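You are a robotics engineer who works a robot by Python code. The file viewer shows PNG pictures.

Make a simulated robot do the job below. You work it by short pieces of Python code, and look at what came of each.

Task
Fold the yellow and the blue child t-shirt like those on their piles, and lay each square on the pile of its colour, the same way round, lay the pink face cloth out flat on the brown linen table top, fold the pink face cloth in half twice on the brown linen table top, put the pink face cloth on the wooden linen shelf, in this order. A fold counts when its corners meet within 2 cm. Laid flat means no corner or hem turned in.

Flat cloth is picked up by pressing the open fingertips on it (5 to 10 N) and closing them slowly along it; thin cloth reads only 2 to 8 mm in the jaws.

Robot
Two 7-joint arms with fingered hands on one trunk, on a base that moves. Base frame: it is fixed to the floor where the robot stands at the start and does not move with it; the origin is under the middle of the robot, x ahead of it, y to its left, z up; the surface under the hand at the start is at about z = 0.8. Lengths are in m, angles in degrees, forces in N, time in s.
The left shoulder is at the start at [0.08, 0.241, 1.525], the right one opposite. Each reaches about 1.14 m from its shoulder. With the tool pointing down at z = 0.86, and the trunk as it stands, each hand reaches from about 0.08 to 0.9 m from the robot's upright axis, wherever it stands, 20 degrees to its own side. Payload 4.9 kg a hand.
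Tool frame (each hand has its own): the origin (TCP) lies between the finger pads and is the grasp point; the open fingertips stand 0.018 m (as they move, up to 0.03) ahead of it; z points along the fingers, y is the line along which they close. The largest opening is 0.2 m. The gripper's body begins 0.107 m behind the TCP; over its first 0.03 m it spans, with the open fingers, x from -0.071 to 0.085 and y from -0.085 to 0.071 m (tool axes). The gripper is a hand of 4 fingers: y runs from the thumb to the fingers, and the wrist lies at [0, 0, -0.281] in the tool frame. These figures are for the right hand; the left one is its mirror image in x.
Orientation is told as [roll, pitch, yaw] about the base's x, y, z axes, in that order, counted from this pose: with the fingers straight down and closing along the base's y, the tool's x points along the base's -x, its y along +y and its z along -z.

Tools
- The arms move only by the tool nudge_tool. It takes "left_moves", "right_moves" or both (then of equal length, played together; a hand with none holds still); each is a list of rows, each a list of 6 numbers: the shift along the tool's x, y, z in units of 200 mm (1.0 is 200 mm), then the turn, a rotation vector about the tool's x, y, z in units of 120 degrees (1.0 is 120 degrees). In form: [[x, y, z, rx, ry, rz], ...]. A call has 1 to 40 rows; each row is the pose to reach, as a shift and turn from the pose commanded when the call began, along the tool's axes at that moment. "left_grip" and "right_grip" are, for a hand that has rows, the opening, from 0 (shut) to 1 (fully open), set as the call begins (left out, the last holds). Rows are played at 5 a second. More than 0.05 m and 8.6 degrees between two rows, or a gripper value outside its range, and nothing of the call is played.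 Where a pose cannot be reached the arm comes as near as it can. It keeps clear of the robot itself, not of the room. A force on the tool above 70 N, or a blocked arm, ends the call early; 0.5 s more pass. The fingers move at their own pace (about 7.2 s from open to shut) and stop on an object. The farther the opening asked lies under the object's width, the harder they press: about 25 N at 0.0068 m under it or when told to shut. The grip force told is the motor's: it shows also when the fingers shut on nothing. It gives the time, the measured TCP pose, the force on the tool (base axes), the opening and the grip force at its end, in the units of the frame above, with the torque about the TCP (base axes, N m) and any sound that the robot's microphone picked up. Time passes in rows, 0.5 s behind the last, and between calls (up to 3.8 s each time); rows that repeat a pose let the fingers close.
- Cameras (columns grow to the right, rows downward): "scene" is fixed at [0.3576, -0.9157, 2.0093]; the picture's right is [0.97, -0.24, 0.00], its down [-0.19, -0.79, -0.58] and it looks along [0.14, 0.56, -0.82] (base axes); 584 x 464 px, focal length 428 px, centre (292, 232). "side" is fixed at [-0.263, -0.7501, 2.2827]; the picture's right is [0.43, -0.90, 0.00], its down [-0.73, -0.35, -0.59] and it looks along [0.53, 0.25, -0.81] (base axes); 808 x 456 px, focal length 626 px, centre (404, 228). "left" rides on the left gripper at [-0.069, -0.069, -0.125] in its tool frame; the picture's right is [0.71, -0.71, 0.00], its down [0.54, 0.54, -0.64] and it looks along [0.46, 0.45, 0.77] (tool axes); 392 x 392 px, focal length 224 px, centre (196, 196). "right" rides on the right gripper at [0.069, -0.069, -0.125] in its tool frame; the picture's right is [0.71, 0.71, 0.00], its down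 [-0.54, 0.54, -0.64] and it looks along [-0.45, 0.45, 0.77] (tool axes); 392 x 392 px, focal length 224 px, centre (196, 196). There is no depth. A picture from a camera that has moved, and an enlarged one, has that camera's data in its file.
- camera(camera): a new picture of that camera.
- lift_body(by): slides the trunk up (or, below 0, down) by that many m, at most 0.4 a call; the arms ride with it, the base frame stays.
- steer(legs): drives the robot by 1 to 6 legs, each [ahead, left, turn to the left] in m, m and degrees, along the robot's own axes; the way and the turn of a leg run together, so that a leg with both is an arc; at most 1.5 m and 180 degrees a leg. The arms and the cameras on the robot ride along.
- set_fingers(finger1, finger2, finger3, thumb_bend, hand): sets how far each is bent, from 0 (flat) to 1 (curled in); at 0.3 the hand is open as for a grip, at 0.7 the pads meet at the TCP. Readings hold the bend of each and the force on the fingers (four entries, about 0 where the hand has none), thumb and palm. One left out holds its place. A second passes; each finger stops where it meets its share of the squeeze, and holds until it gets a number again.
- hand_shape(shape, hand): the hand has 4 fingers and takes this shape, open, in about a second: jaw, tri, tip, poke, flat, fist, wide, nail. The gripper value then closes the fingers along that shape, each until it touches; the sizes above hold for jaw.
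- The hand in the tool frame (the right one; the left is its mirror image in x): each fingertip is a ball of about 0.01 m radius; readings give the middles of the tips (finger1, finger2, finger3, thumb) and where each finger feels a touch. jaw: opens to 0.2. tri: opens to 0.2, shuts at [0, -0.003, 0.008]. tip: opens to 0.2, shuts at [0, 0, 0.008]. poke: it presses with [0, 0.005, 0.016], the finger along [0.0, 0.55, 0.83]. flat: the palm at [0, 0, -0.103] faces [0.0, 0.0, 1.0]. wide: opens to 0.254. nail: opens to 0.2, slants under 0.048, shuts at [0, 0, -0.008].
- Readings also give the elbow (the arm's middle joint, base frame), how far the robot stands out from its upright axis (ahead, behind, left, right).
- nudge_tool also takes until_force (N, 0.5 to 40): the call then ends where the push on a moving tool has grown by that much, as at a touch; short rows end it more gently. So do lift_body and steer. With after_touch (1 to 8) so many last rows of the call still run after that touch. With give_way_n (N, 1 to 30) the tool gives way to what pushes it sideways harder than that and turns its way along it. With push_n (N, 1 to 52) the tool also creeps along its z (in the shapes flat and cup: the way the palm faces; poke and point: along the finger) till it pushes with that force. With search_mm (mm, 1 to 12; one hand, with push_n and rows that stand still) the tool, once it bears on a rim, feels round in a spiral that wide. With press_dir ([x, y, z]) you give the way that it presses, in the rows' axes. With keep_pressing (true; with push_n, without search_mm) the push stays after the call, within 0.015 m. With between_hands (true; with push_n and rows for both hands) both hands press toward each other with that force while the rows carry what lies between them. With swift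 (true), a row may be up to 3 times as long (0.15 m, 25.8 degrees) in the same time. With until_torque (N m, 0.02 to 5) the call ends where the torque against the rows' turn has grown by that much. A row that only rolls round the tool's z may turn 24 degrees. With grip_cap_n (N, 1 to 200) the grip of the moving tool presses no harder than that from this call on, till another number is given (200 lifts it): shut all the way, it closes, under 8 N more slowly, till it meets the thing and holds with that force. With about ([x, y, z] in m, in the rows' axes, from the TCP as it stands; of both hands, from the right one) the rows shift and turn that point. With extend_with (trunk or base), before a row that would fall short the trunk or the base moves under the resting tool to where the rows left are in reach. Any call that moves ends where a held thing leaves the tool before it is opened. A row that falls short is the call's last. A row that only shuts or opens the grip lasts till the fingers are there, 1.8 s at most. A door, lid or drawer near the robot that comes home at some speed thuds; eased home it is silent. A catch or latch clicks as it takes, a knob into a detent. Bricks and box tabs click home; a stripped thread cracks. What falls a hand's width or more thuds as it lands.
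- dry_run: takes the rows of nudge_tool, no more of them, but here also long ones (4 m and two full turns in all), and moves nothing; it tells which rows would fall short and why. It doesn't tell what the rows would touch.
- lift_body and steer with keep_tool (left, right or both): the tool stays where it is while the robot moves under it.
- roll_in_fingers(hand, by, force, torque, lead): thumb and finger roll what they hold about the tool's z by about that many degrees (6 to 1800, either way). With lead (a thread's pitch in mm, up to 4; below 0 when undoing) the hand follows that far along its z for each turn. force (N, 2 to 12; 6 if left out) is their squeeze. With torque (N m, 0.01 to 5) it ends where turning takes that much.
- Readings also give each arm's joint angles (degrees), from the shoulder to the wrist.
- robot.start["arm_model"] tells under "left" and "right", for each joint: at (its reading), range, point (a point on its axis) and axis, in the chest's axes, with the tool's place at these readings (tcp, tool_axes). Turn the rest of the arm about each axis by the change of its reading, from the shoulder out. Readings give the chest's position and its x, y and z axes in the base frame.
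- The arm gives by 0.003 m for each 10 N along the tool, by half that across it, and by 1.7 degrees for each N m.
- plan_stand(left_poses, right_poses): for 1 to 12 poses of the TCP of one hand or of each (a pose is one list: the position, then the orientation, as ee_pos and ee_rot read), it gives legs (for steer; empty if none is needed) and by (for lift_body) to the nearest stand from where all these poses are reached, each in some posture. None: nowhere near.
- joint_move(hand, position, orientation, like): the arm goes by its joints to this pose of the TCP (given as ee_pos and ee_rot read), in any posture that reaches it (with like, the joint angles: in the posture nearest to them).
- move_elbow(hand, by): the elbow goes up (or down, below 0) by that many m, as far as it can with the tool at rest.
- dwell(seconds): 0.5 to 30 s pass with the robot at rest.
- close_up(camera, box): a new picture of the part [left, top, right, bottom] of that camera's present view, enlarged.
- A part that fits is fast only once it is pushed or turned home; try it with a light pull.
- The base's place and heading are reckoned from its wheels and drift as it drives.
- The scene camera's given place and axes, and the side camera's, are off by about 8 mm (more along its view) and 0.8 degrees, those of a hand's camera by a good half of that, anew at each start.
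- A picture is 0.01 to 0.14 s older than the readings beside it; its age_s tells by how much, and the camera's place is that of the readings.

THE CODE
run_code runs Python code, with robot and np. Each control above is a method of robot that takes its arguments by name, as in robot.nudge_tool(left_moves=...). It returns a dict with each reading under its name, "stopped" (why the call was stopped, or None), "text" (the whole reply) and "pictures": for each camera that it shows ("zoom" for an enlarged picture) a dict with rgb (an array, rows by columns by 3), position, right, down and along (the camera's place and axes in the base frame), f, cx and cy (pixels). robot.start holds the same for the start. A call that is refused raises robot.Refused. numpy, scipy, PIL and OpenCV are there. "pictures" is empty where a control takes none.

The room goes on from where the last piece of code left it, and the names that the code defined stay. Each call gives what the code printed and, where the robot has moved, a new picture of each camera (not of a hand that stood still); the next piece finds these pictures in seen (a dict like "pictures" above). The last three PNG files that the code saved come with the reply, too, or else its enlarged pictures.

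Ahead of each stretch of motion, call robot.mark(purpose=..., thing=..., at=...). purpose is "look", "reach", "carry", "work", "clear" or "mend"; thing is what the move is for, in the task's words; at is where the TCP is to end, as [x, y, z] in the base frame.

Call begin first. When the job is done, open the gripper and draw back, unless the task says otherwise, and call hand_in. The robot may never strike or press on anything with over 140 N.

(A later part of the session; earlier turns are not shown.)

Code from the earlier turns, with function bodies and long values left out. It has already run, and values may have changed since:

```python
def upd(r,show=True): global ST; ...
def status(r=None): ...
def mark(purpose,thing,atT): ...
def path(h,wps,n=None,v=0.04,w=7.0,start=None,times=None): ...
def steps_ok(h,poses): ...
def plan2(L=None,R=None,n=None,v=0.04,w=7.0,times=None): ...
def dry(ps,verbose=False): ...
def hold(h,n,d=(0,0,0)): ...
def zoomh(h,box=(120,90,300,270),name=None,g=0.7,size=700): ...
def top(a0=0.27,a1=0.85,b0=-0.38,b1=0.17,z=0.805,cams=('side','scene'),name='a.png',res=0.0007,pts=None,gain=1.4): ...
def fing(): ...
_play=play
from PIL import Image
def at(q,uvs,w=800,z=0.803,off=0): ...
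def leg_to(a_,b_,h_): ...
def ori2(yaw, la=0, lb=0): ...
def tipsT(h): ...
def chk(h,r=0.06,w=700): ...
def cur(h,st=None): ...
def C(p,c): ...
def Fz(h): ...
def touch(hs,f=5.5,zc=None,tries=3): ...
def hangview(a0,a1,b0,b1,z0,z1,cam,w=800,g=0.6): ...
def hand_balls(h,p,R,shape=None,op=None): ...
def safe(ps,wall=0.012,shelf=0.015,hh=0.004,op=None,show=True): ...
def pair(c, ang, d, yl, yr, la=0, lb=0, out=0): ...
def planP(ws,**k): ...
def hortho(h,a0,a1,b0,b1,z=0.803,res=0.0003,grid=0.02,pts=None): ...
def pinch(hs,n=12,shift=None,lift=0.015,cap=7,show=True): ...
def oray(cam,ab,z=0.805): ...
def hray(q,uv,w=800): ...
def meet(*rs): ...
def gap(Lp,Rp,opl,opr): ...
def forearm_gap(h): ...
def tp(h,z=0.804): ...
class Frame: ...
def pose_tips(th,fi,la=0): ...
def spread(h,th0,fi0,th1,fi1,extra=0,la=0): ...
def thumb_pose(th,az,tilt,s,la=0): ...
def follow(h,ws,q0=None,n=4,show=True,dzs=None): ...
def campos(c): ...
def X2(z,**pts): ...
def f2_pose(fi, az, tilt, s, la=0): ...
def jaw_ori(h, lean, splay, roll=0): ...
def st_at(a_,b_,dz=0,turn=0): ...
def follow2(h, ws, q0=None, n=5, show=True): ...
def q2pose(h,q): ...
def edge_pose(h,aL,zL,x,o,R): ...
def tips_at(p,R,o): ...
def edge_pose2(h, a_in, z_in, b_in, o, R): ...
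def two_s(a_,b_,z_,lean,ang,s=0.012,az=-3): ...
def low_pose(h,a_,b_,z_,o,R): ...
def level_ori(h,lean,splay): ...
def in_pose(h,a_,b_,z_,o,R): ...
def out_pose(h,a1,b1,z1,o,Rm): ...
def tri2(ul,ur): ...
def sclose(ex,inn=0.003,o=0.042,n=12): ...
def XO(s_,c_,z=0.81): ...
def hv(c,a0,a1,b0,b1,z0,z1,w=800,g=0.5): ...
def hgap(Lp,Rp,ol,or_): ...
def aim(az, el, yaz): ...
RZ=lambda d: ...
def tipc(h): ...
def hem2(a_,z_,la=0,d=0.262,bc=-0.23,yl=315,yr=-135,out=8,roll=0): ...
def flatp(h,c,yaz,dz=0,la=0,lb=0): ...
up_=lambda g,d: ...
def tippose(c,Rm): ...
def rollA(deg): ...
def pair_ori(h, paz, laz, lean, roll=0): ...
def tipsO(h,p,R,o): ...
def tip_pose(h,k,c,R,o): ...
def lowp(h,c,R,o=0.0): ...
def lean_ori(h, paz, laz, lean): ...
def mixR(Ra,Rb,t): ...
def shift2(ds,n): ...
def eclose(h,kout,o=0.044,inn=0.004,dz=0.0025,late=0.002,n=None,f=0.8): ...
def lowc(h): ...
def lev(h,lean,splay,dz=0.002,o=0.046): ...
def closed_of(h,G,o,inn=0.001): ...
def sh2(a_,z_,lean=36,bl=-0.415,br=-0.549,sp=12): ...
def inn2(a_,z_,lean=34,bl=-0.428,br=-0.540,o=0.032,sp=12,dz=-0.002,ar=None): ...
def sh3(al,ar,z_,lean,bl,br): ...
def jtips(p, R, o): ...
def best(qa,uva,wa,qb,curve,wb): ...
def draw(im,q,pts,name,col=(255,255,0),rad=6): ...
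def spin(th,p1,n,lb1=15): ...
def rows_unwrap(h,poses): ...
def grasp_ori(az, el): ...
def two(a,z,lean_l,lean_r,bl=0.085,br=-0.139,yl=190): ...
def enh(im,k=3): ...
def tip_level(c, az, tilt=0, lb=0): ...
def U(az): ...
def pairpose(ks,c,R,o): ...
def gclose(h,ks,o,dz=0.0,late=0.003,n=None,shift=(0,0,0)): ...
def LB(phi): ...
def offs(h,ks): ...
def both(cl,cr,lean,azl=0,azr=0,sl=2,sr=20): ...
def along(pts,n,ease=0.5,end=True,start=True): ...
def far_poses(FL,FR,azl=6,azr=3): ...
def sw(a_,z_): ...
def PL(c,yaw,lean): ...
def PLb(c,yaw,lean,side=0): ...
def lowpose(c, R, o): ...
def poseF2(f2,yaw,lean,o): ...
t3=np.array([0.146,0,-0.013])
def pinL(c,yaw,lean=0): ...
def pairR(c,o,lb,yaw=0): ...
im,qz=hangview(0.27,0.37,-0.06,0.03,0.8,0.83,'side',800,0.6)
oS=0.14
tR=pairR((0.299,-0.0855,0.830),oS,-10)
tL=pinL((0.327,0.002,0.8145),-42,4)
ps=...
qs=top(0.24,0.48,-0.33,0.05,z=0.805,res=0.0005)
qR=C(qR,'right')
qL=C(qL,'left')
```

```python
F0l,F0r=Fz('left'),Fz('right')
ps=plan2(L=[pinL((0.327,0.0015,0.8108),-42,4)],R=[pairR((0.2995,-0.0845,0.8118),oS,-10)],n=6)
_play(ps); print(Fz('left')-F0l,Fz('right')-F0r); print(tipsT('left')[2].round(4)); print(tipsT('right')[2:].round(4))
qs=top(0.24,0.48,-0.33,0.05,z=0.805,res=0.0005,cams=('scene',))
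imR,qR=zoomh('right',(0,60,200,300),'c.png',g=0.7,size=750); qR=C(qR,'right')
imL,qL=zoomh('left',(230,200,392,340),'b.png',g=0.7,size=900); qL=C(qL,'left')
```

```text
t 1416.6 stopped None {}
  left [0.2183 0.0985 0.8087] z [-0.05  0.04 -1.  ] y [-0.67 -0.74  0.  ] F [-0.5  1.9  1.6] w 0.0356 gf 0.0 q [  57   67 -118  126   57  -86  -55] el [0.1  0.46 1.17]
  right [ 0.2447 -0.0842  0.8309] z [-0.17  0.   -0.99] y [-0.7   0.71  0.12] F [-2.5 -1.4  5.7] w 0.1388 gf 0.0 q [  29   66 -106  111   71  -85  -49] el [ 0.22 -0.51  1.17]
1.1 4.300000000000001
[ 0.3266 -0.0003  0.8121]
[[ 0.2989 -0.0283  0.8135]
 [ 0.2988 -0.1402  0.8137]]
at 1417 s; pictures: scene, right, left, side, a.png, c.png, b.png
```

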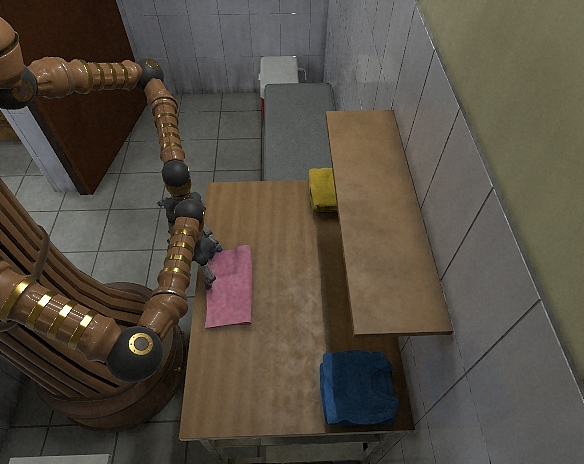

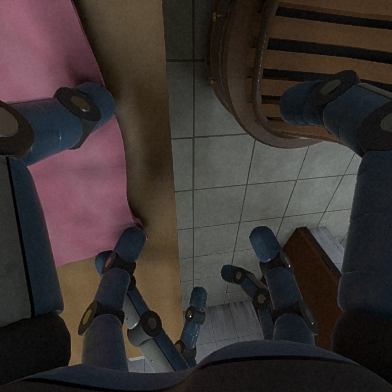

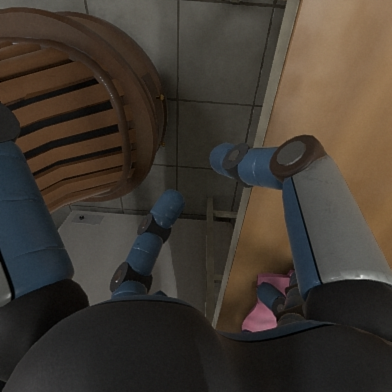

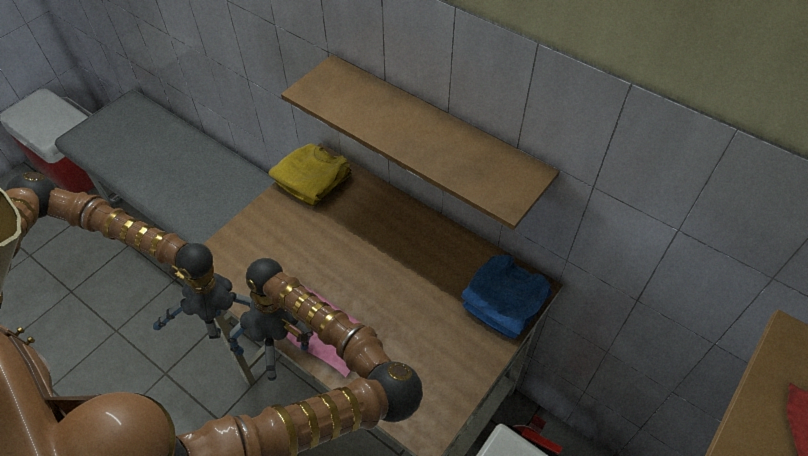

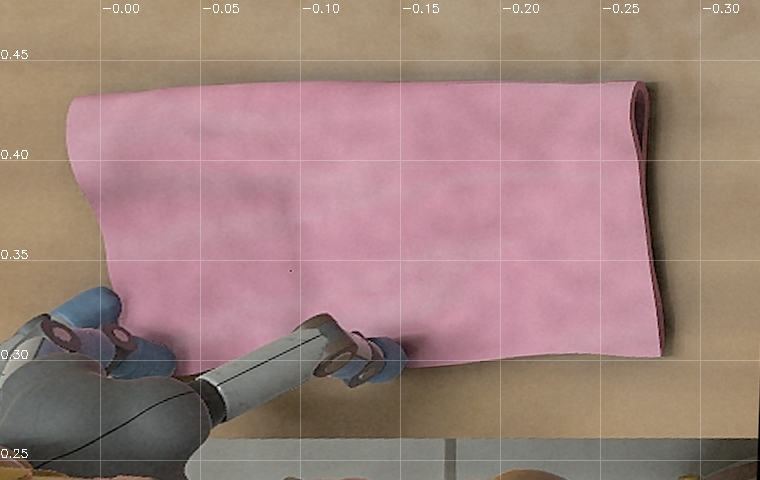

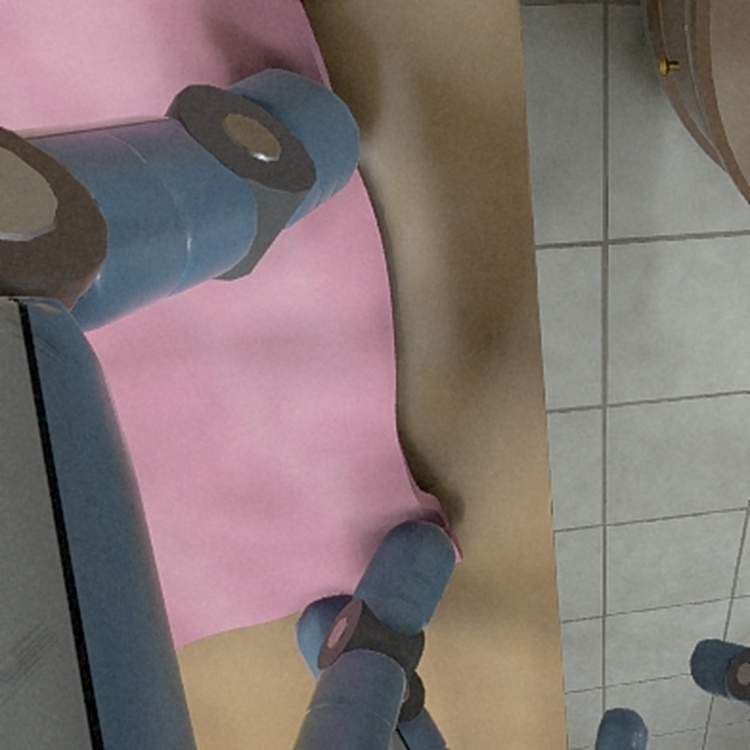

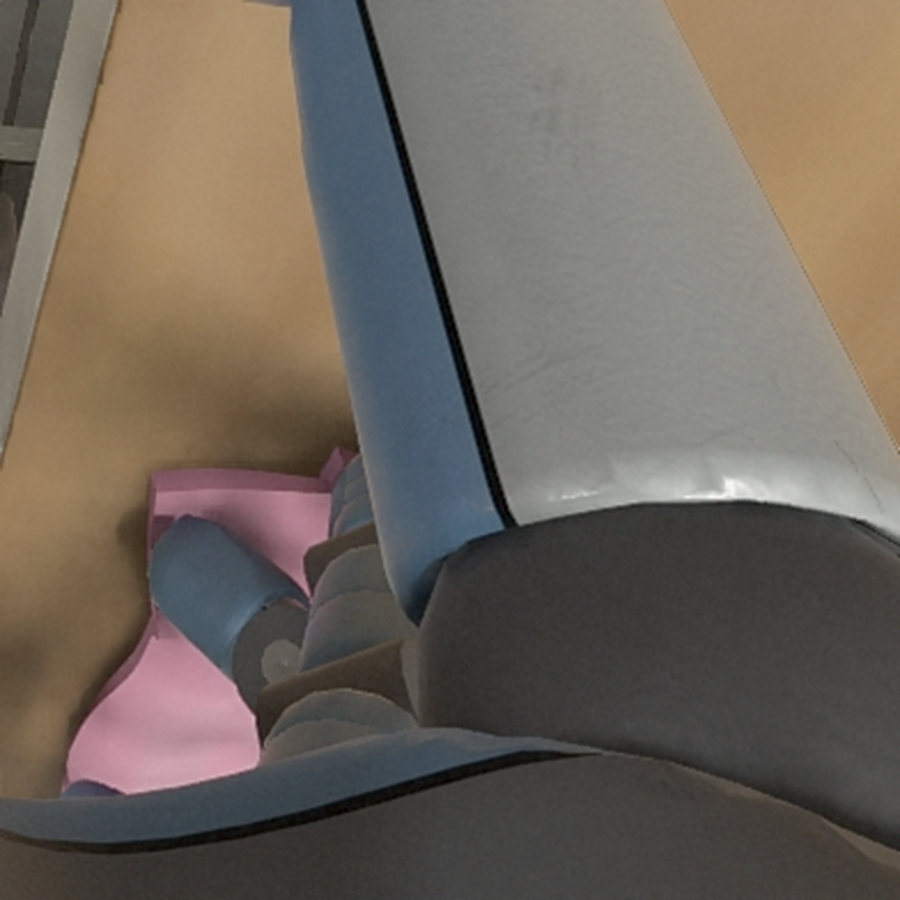

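```python
mark('work','pink face cloth',cur('right')[0]+[0.026,0,0])
pl,Rl=cur('left')
ps={'left':[(pl+np.array([0,0.003,-0.0018])*min(1,(i+1)/2),Rl) for i in range(6)],'right':hold('right',6,(0.013,-0.002,-0.0006))}
_play(ps,check=False); print(Fz('left')-F0l,Fz('right')-F0r); print(tipsT('left')[2].round(4)); print(tipsT('right')[2:].round(4))
qs=top(0.24,0.48,-0.33,0.05,z=0.805,res=0.0005,cams=('scene',))
imR,qR=zoomh('right',(0,60,200,300),'c.png',g=0.7,size=750); qR=C(qR,'right')
imL,qL=zoomh('left',(230,200,392,340),'b.png',g=0.7,size=900); qL=C(qL,'left')
```

```text
t 1418.3 stopped None {}
  left [0.2176 0.1022 0.8068] z [-0.05  0.05 -1.  ] y [-0.67 -0.74  0.  ] F [-0.4 -0.3  0.7] w 0.0356 gf 0.1 q [  58   67 -119  126   56  -86  -56] el [0.1  0.46 1.17]
  right [ 0.2574 -0.0858  0.8305] z [-0.17  0.   -0.99] y [-0.7   0.71  0.12] F [-5.5 -0.2  7. ] w 0.1398 gf 0.0 q [  29   66 -106  110   72  -85  -51] el [ 0.22 -0.51  1.17]
0.19999999999999996 5.6
[0.3271 0.0037 0.8103]
[[ 0.3106 -0.0296  0.8139]
 [ 0.3117 -0.1415  0.8132]]
at 1418 s; pictures: scene, right, left, side, a.png, c.png, b.png
```

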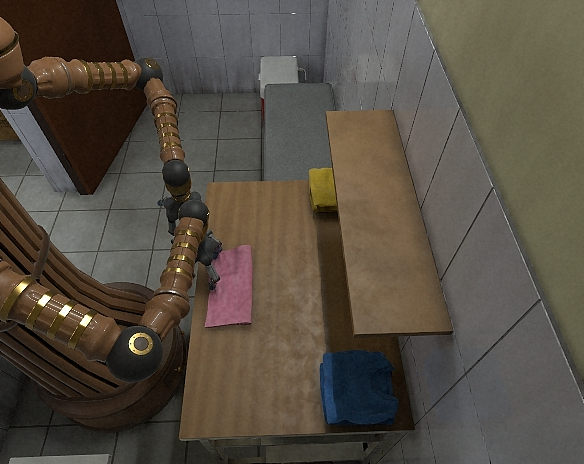

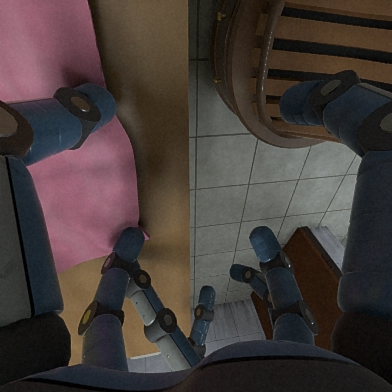

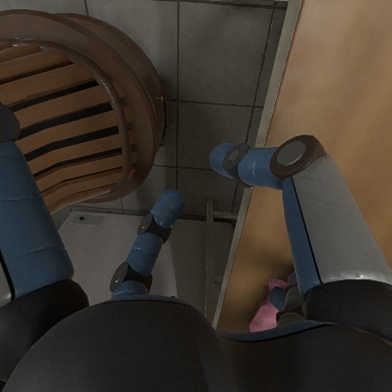

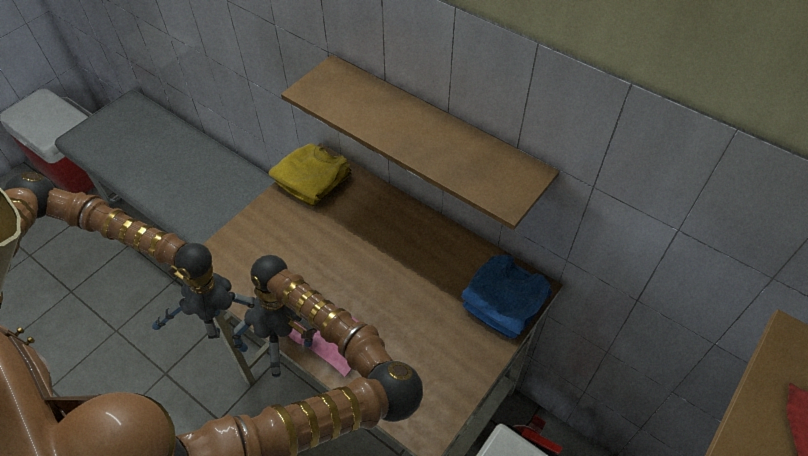

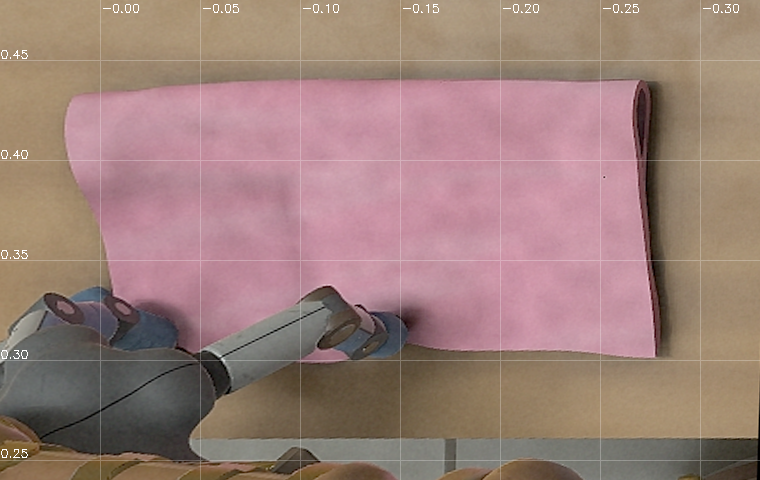

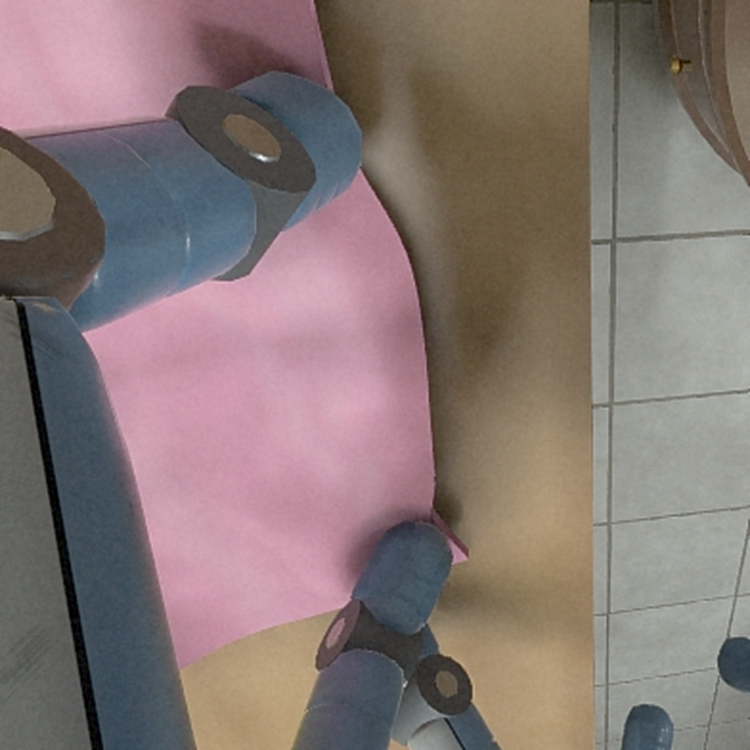

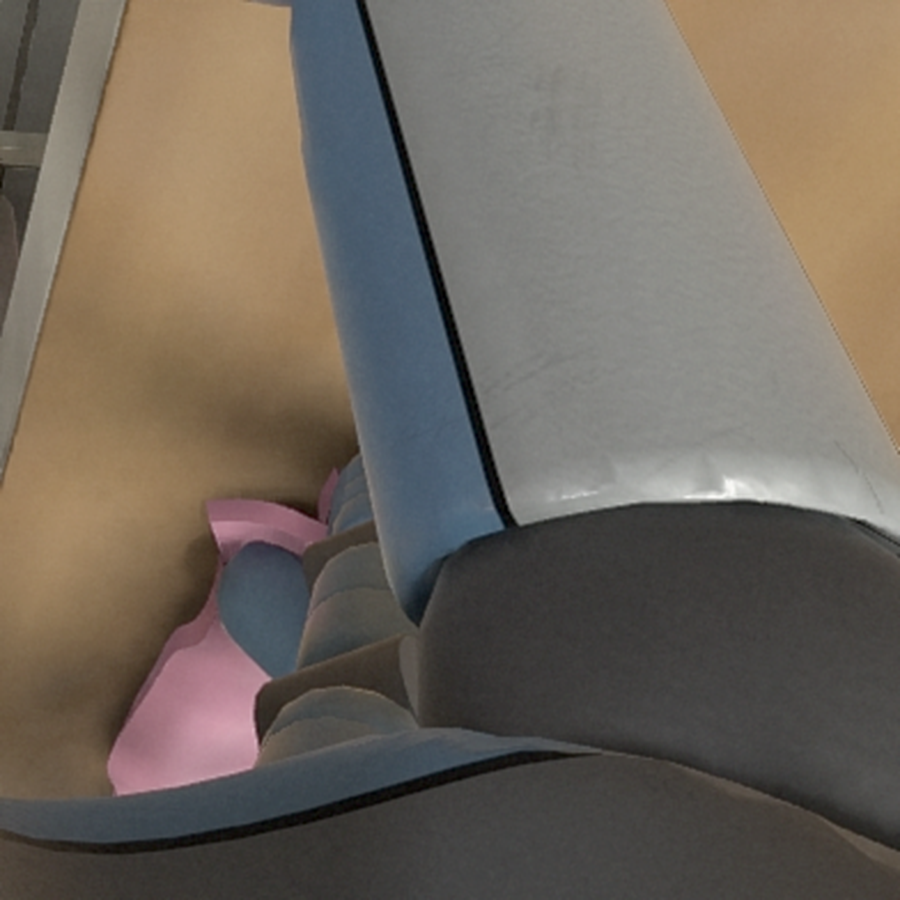

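```python
status()
print(tipsT('left')[2].round(4)); print(tipsT('right').round(4))
im,qz=hangview(0.27,0.46,-0.2,0.04,0.8,0.83,'scene',900,0.8); 
g=im.astype(float); Image.fromarray(np.clip((g-120)*2.2+110,0,255).astype(np.uint8)).save('a.png')
imR,qR=zoomh('right',(0,160,170,330),'c.png',g=0.7,size=850); qR=C(qR,'right')
imL,qL=zoomh('left',(240,250,320,340),'b.png',g=0.7,size=750); qL=C(qL,'left')
```

```text
  left [0.2176 0.1022 0.8068] z [-0.05  0.05 -1.  ] y [-0.67 -0.74  0.  ] F [-0.4 -0.3  0.7] w 0.0356 gf 0.1 q [  58   67 -119  126   56  -86  -56] el [0.1  0.46 1.17]
  right [ 0.2574 -0.0858  0.8305] z [-0.17  0.   -0.99] y [-0.7   0.71  0.12] F [-5.5 -0.2  7. ] w 0.1398 gf 0.0 q [  29   66 -106  110   72  -85  -51] el [ 0.22 -0.51  1.17]
[0.3271 0.0037 0.8103]
[[ 0.2015 -0.1414  0.8315]
 [ 0.201  -0.0298  0.8315]
 [ 0.3106 -0.0296  0.8139]
 [ 0.3117 -0.1415  0.8132]]
at 1418 s; pictures: a.png, c.png, b.png
```

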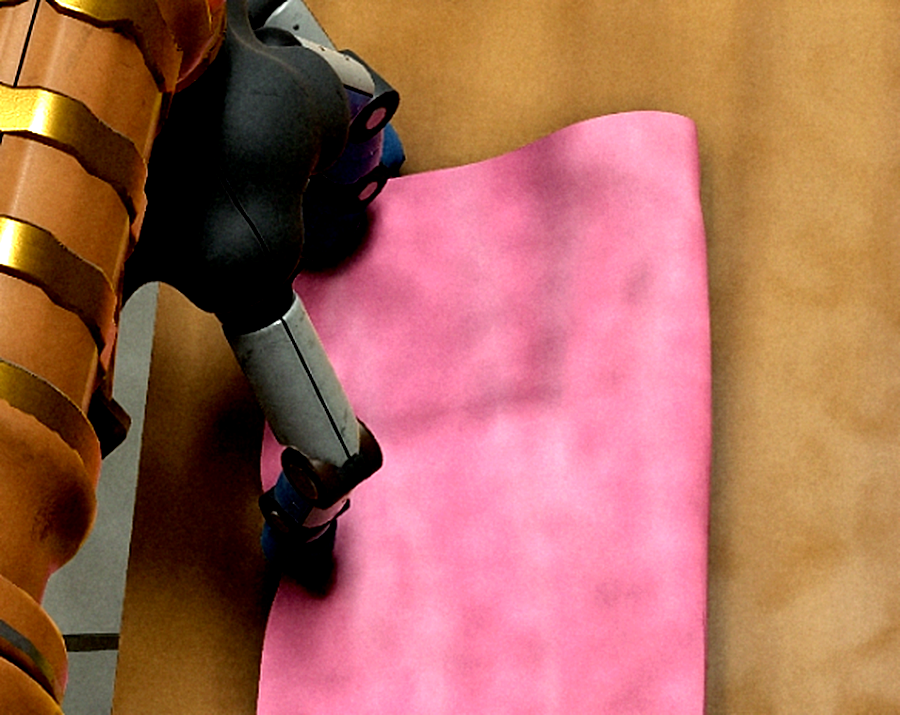

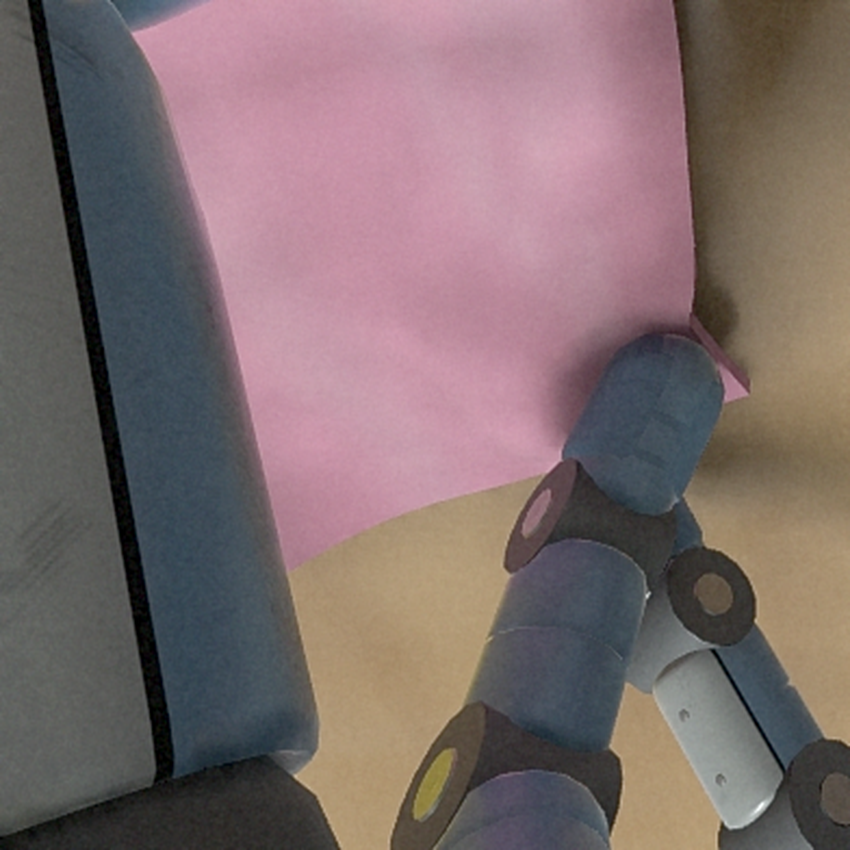

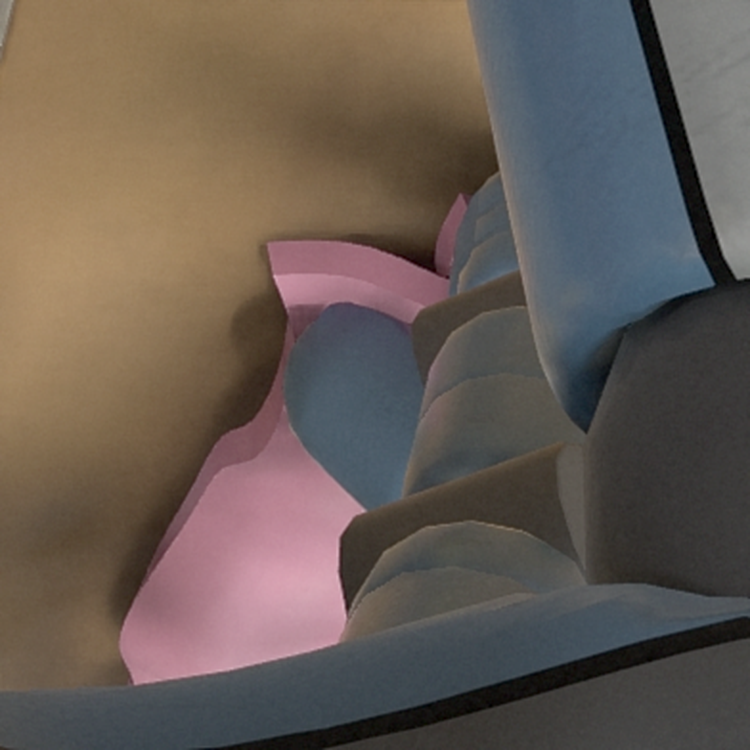

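```python
pr,Rr=cur('right'); pl,Rl=cur('left')
def PRb(c,yaw,lean,side=0):
    R=RZ(yaw)@ori2(0,lean,side); return (np.array(c,float)-R[:,2]*0.008,R)
tR=PRb((0.30,-0.235,0.865),0,-8)
mark('mend','pink face cloth',tR[0])
ps={'right':[(pr+np.array([-0.016*s,0.002*s,-0.0012]),Rr) for s in(0.3,0.6,0.85,1.0)],'left':[(pl+np.array([0,0.004,0.02])*s,Rl) for s in(0.2,0.5,0.8,1.0)]}
st=ps['right'][-1]
more=path('right',[(st[0]+[0,-0.004,0.025],Rr),(0.5*(st[0]+tR[0])+[0,0,0.03],mixR(Rr,tR[1],0.45)),tR],start=st,v=0.035,w=6.5)
ps['right']+=more; ps['left']+=[ps['left'][-1]]*len(more)
print([round(float(hgap(l,r,0.036,0.14)),3) for l,r in zip(ps['left'],ps['right'])])
print(np.round([tips_at(p,R,0.14)[:,2].min() for p,R in ps['right']],3))
print(dry(ps), steps_ok('right',ps['right']))
```

```text
[0.004, 0.005, 0.005, 0.005, 0.012, 0.025, 0.051, 0.078, 0.101, 0.107, 0.114, 0.123, 0.132, 0.138]
[0.812 0.812 0.812 0.812 0.832 0.845 0.857 0.866 0.87  0.871 0.867 0.863 0.858 0.854]
True (np.float64(0.027635511611875562), np.float64(6.564220114398439))
at 1418 s; pictures: scene, side
```

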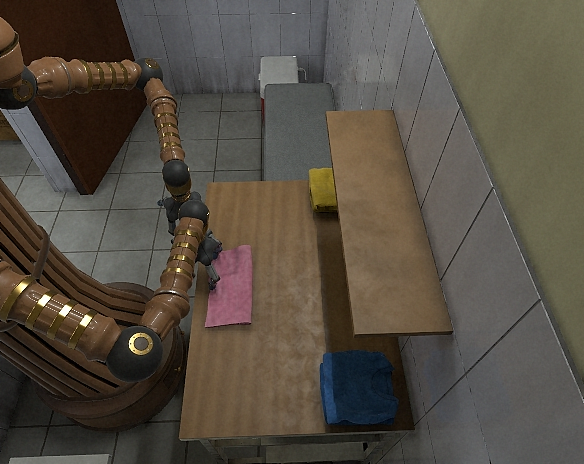

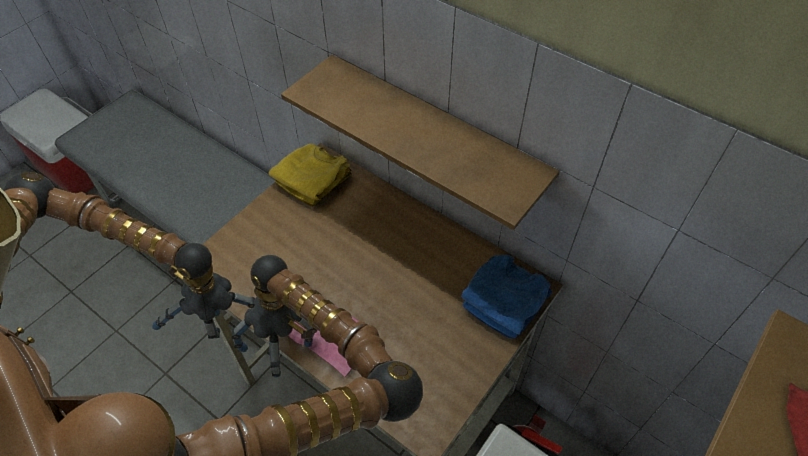

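```python
_play(ps,check=False)
r=upd(robot.hand_shape(shape='tip',hand='right')); fing()
qs=top(0.24,0.48,-0.33,0.05,z=0.805,res=0.0005)
imR,qR=zoomh('right',(60,60,340,340),'c.png',g=0.7,size=900); qR=C(qR,'right')
imL,qL=zoomh('left',(230,200,392,340),'b.png',g=0.7,size=900); qL=C(qL,'left')
```

```text
t 1421.6 stopped None {}
  left [0.2183 0.1055 0.8264] z [-0.06  0.05 -1.  ] y [-0.67 -0.74  0.  ] F [-0.2 -0.2 -1. ] w 0.0356 gf 0.1 q [  58   68 -117  128   58  -87  -55] el [0.1  0.46 1.18]
  right [ 0.3001 -0.2363  0.8714] z [ 0.13  0.   -0.99] y [-0.  1.  0.] F [-0.4  1.3  1. ] w 0.14 gf 0.1 q [  53   67 -108  126   54  -88  -13] el [ 0.13 -0.65  1.18]
t 1422.5 stopped None {}
  left [0.2183 0.1055 0.8263] z [-0.06  0.05 -1.  ] y [-0.67 -0.74  0.  ] F [-0.3 -0.3 -1. ] w 0.0356 gf 0.1 q [  58   68 -117  128   58  -87  -55] el [0.1  0.46 1.18]
  right [ 0.3    -0.2361  0.8715] z [ 0.13  0.   -0.99] y [-0.  1.  0.] F [-0.3  1.5  1. ] w 0.1946 gf 0.0 q [  53   67 -108  126   54  -88  -13] el [ 0.13 -0.65  1.18]
  left ff [0.0, 0.0, 0.0, 0.0, 0.0, 0.1] tips [[-145, 1, -14], [0, 27, 8], [144, 0, -12], [0, -28, 8]]
  right ff [0.0, 0.1, 0.0, 0.1, 0.1, 0.0] tips [[144, 0, -12], [0, 109, 8], [-144, 0, -13], [0, -109, 8]]
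at 1423 s; pictures: scene, right, left, side, a.png, c.png, b.png
```

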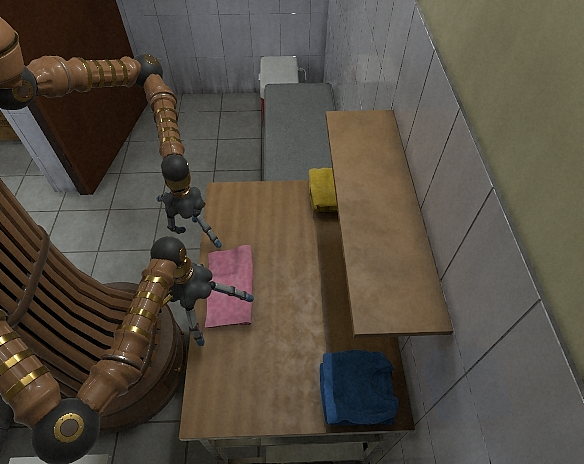

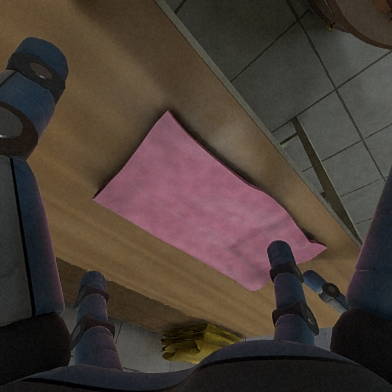

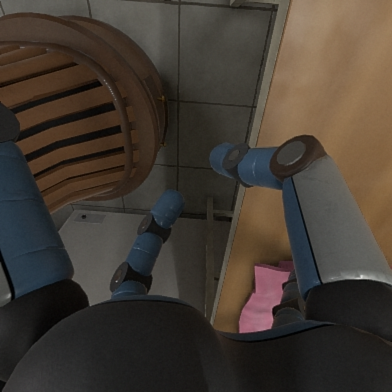

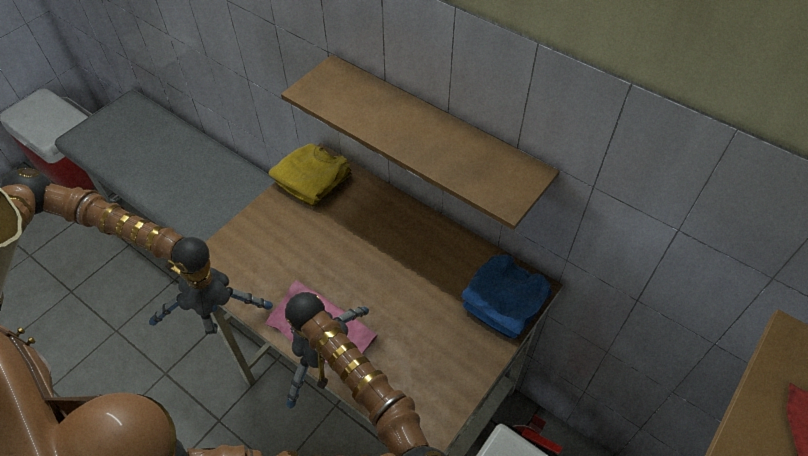

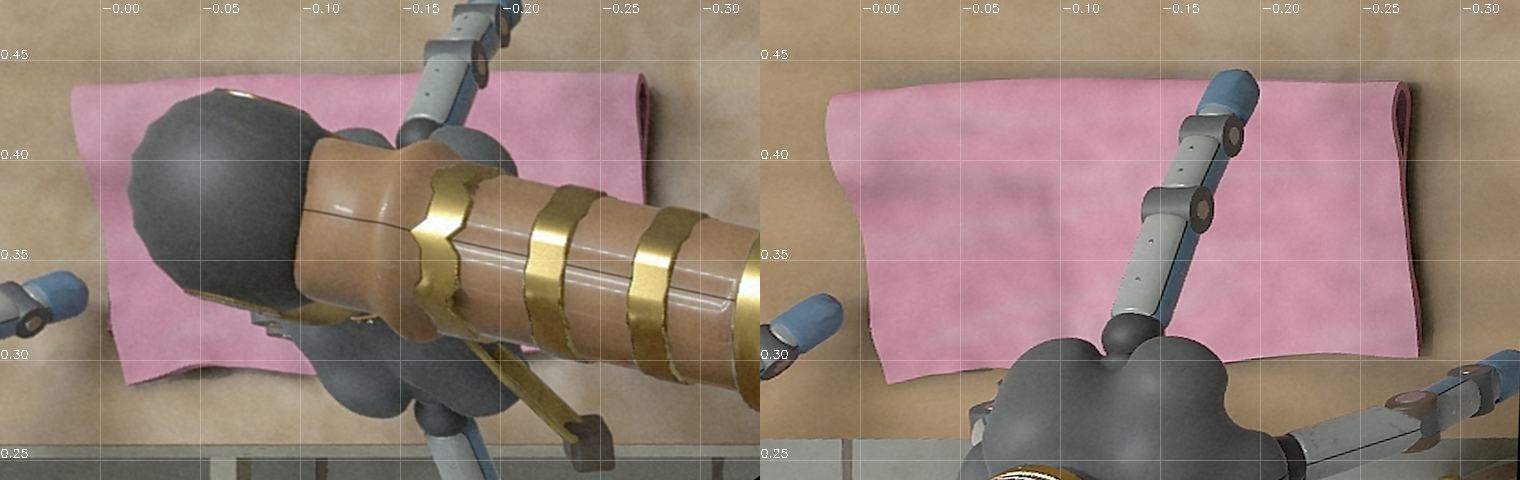

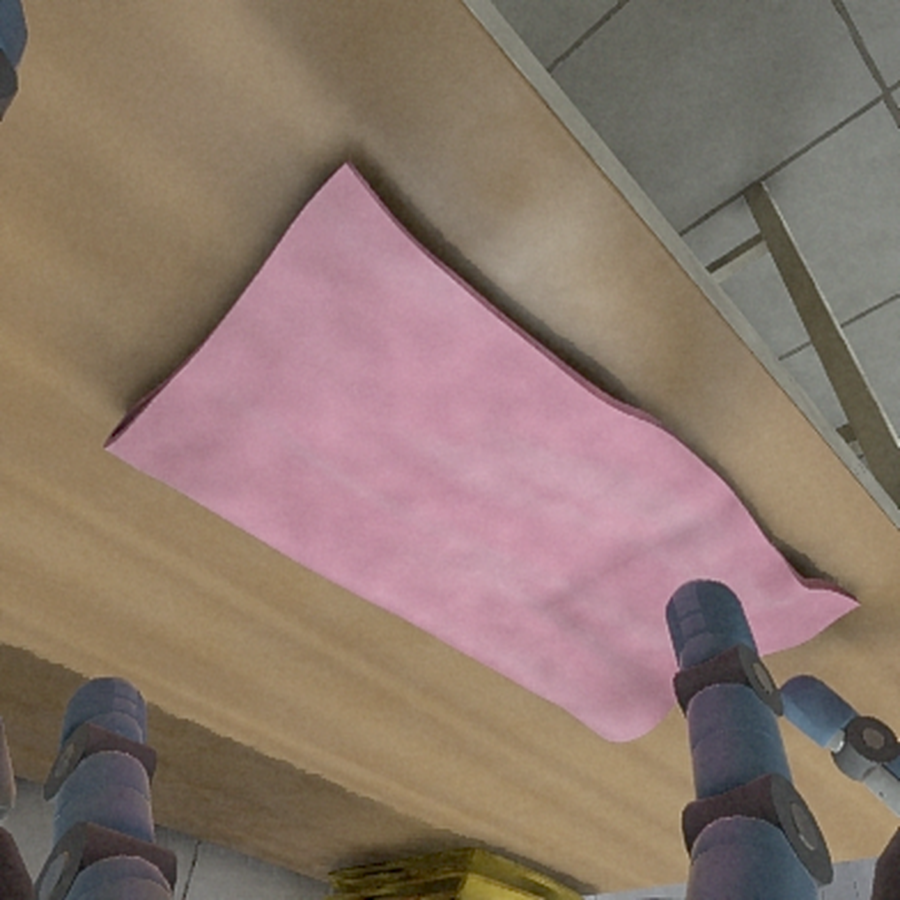

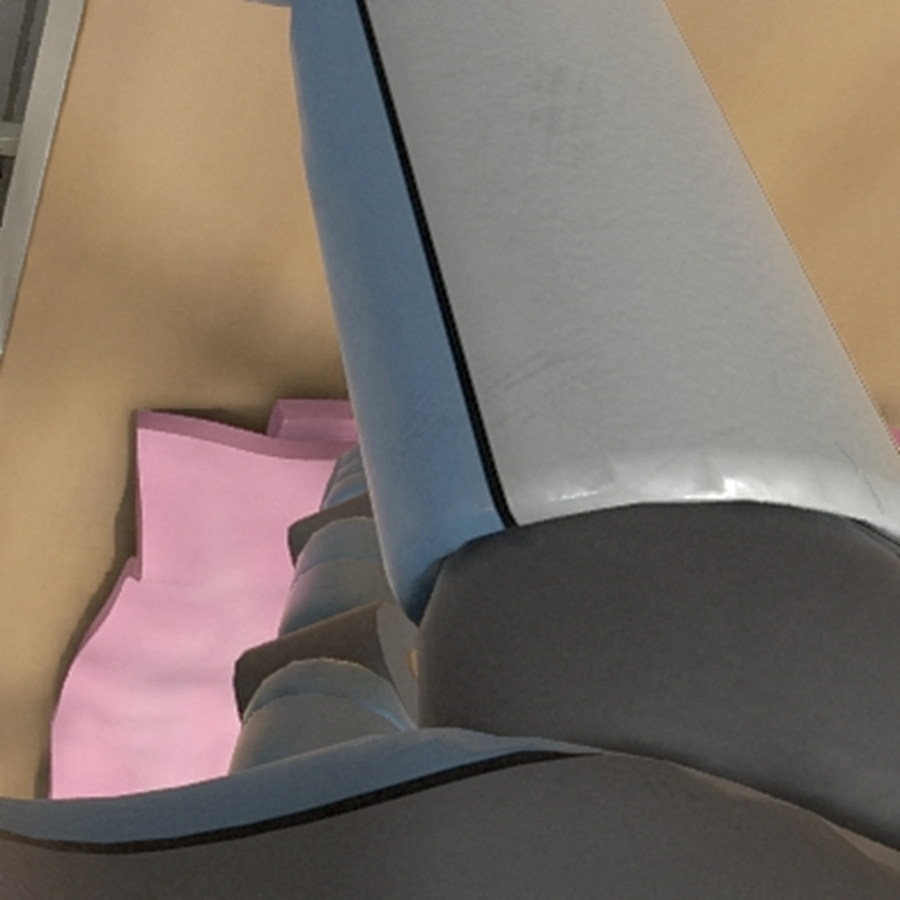

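```python
print(at(qR,[(345,165),(380,205),(430,256),(500,316),(560,366),(620,410),(660,426),(720,478),(800,582),(858,603)],900,0.806).tolist())
print(at(qL,[(282,402),(138,412)],900,0.803).tolist())
im,qz=hangview(0.285,0.35,-0.30,-0.24,0.8,0.81,'scene',800,0.5); Image.fromarray(im).save('a.png')
imR,qR2=zoomh('right',(140,95,230,185),'c.png',g=0.45,size=900); qR2=C(qR2,'right')
```

```text
[[0.3017, -0.2775, 0.806], [0.3033, -0.2641, 0.806], [0.3044, -0.2445, 0.806], [0.3033, -0.2165, 0.806], [0.302, -0.1902, 0.806], [0.2989, -0.1631, 0.806], [0.2933, -0.1488, 0.806], [0.2917, -0.1142, 0.806], [0.2998, -0.0395, 0.806], [0.2888, -0.0118, 0.806]]
[[0.314, 0.0015, 0.803], [0.287, -0.0051, 0.803]]
at 1423 s; pictures: a.png, c.png
```

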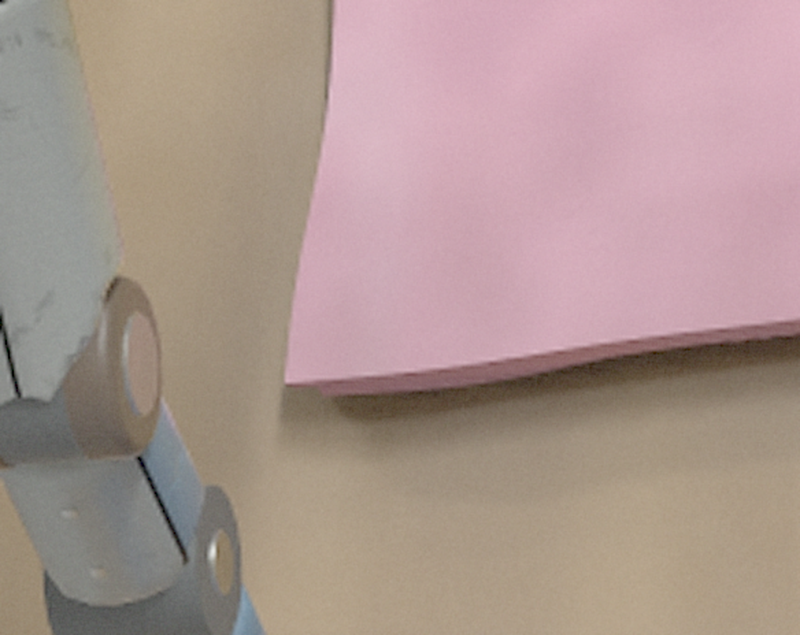

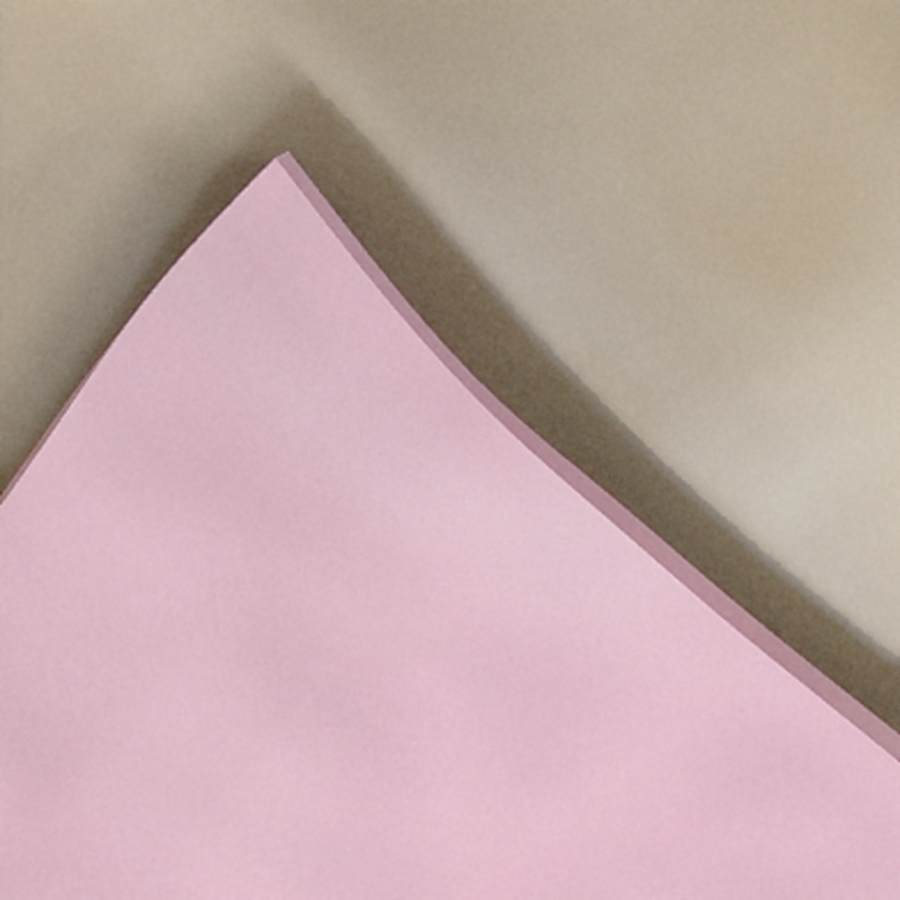

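```python
r=upd(robot.hand_shape(shape='jaw',hand='right'),False)
tL=PLb((0.3005,-0.0395,0.826),7.5,-8)
Rpark=LB(15)@RZ(-20)@lean_ori('right',90,-90,22)
tR=(np.array([0.30,-0.30,0.90]),Rpark)
mark('mend','pink face cloth',tL[0])
pl,Rl=cur('left')
ps=plan2(L=[(pl+[0.015,-0.02,0.025],RZ(-34)@ori2(180,2,0)),(np.array([0.275,0.0,0.862]),RZ(-8)@ori2(180,-4,0)),(tL[0]+[0,0,0.012],tL[1]),tL],R=[tR],n=24)
print([round(float(hgap(l,r,0.036,max(0.03,0.2-0.0055*(i+1)))),3) for i,(l,r) in enumerate(zip(ps['left'],ps['right']))])
print(np.round([(q[0]+q[1]@t3)[2] for q in ps['left']],3))
print(dry(ps))
```

```text
[0.12, 0.123, 0.128, 0.133, 0.139, 0.145, 0.15, 0.144, 0.136, 0.129, 0.123, 0.117, 0.112, 0.107, 0.104, 0.102, 0.099, 0.097, 0.098, 0.099, 0.103, 0.107, 0.109, 0.111]
[0.834 0.841 0.848 0.854 0.859 0.862 0.865 0.868 0.871 0.874 0.877 0.879 0.881 0.883 0.885 0.886 0.887 0.887 0.886 0.885 0.883 0.881 0.876 0.868]
True
at 1423 s; pictures: scene, right, side
```

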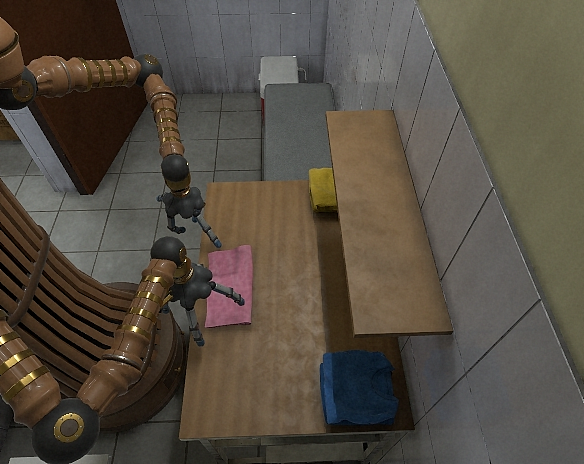

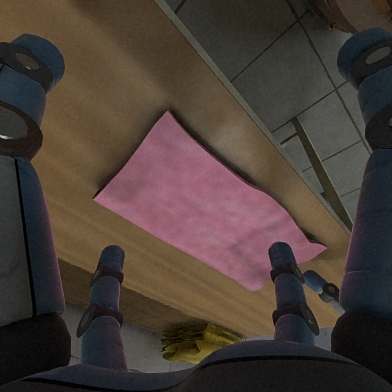

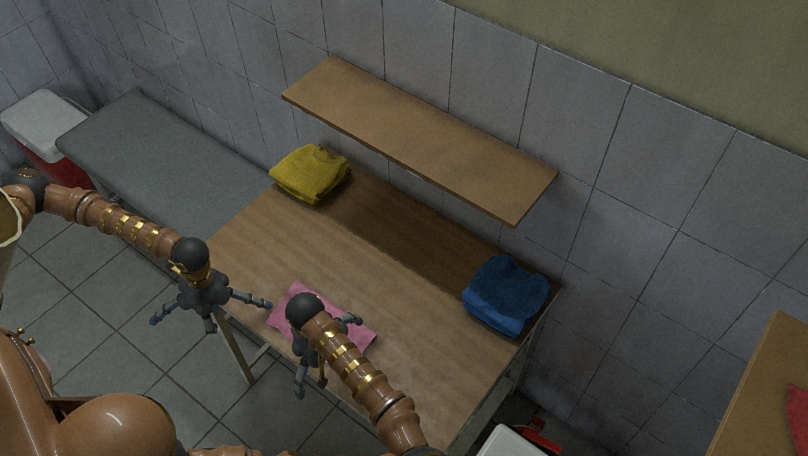

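```python
zr=[tips_at(p,R,max(0.03,0.2-0.005*(i+1)))[:,2].min() for i,(p,R) in enumerate(ps['right'])]; print(min(zr)); assert min(zr)>0.83
_play(ps,lg=0.033/0.2,rg_=0.034/0.2,check=False); print(tipsT('left').round(4))
imL,qL=zoomh('left',(110,80,290,260),None,g=0.7,size=900); qL=C(qL,'left')
tp=tipsT('left')[[1,3]].copy(); tp[:,2]=0.804; draw(imL,qL,tp,'b.png')
```

```text
0.8496339234153092
t 1429.4 stopped None {}
  left [ 0.2988 -0.0408  0.8361] z [ 0.13  0.02 -0.99] y [ 0.12 -0.99  0.  ] F [-1.1  0.5 -0.4] w 0.0334 gf 0.1 q [  41   53 -102  119   44  -97   -4] el [0.15 0.34 1.08]
  right [ 0.2994 -0.2994  0.9   ] z [ 0.36  0.35 -0.86] y [-0.5   0.86  0.14] F [-1.6 -0.  -0.3] w 0.0341 gf 0.1 q [  78   77 -119  135   47  -52  -49] el [-0.02 -0.76  1.24]
[[ 0.1541 -0.0588  0.8289]
 [ 0.3027 -0.066   0.8285]
 [ 0.4413 -0.0229  0.8691]
 [ 0.2964 -0.014   0.8278]]
at 1429 s; pictures: scene, right, left, side, b.png
```

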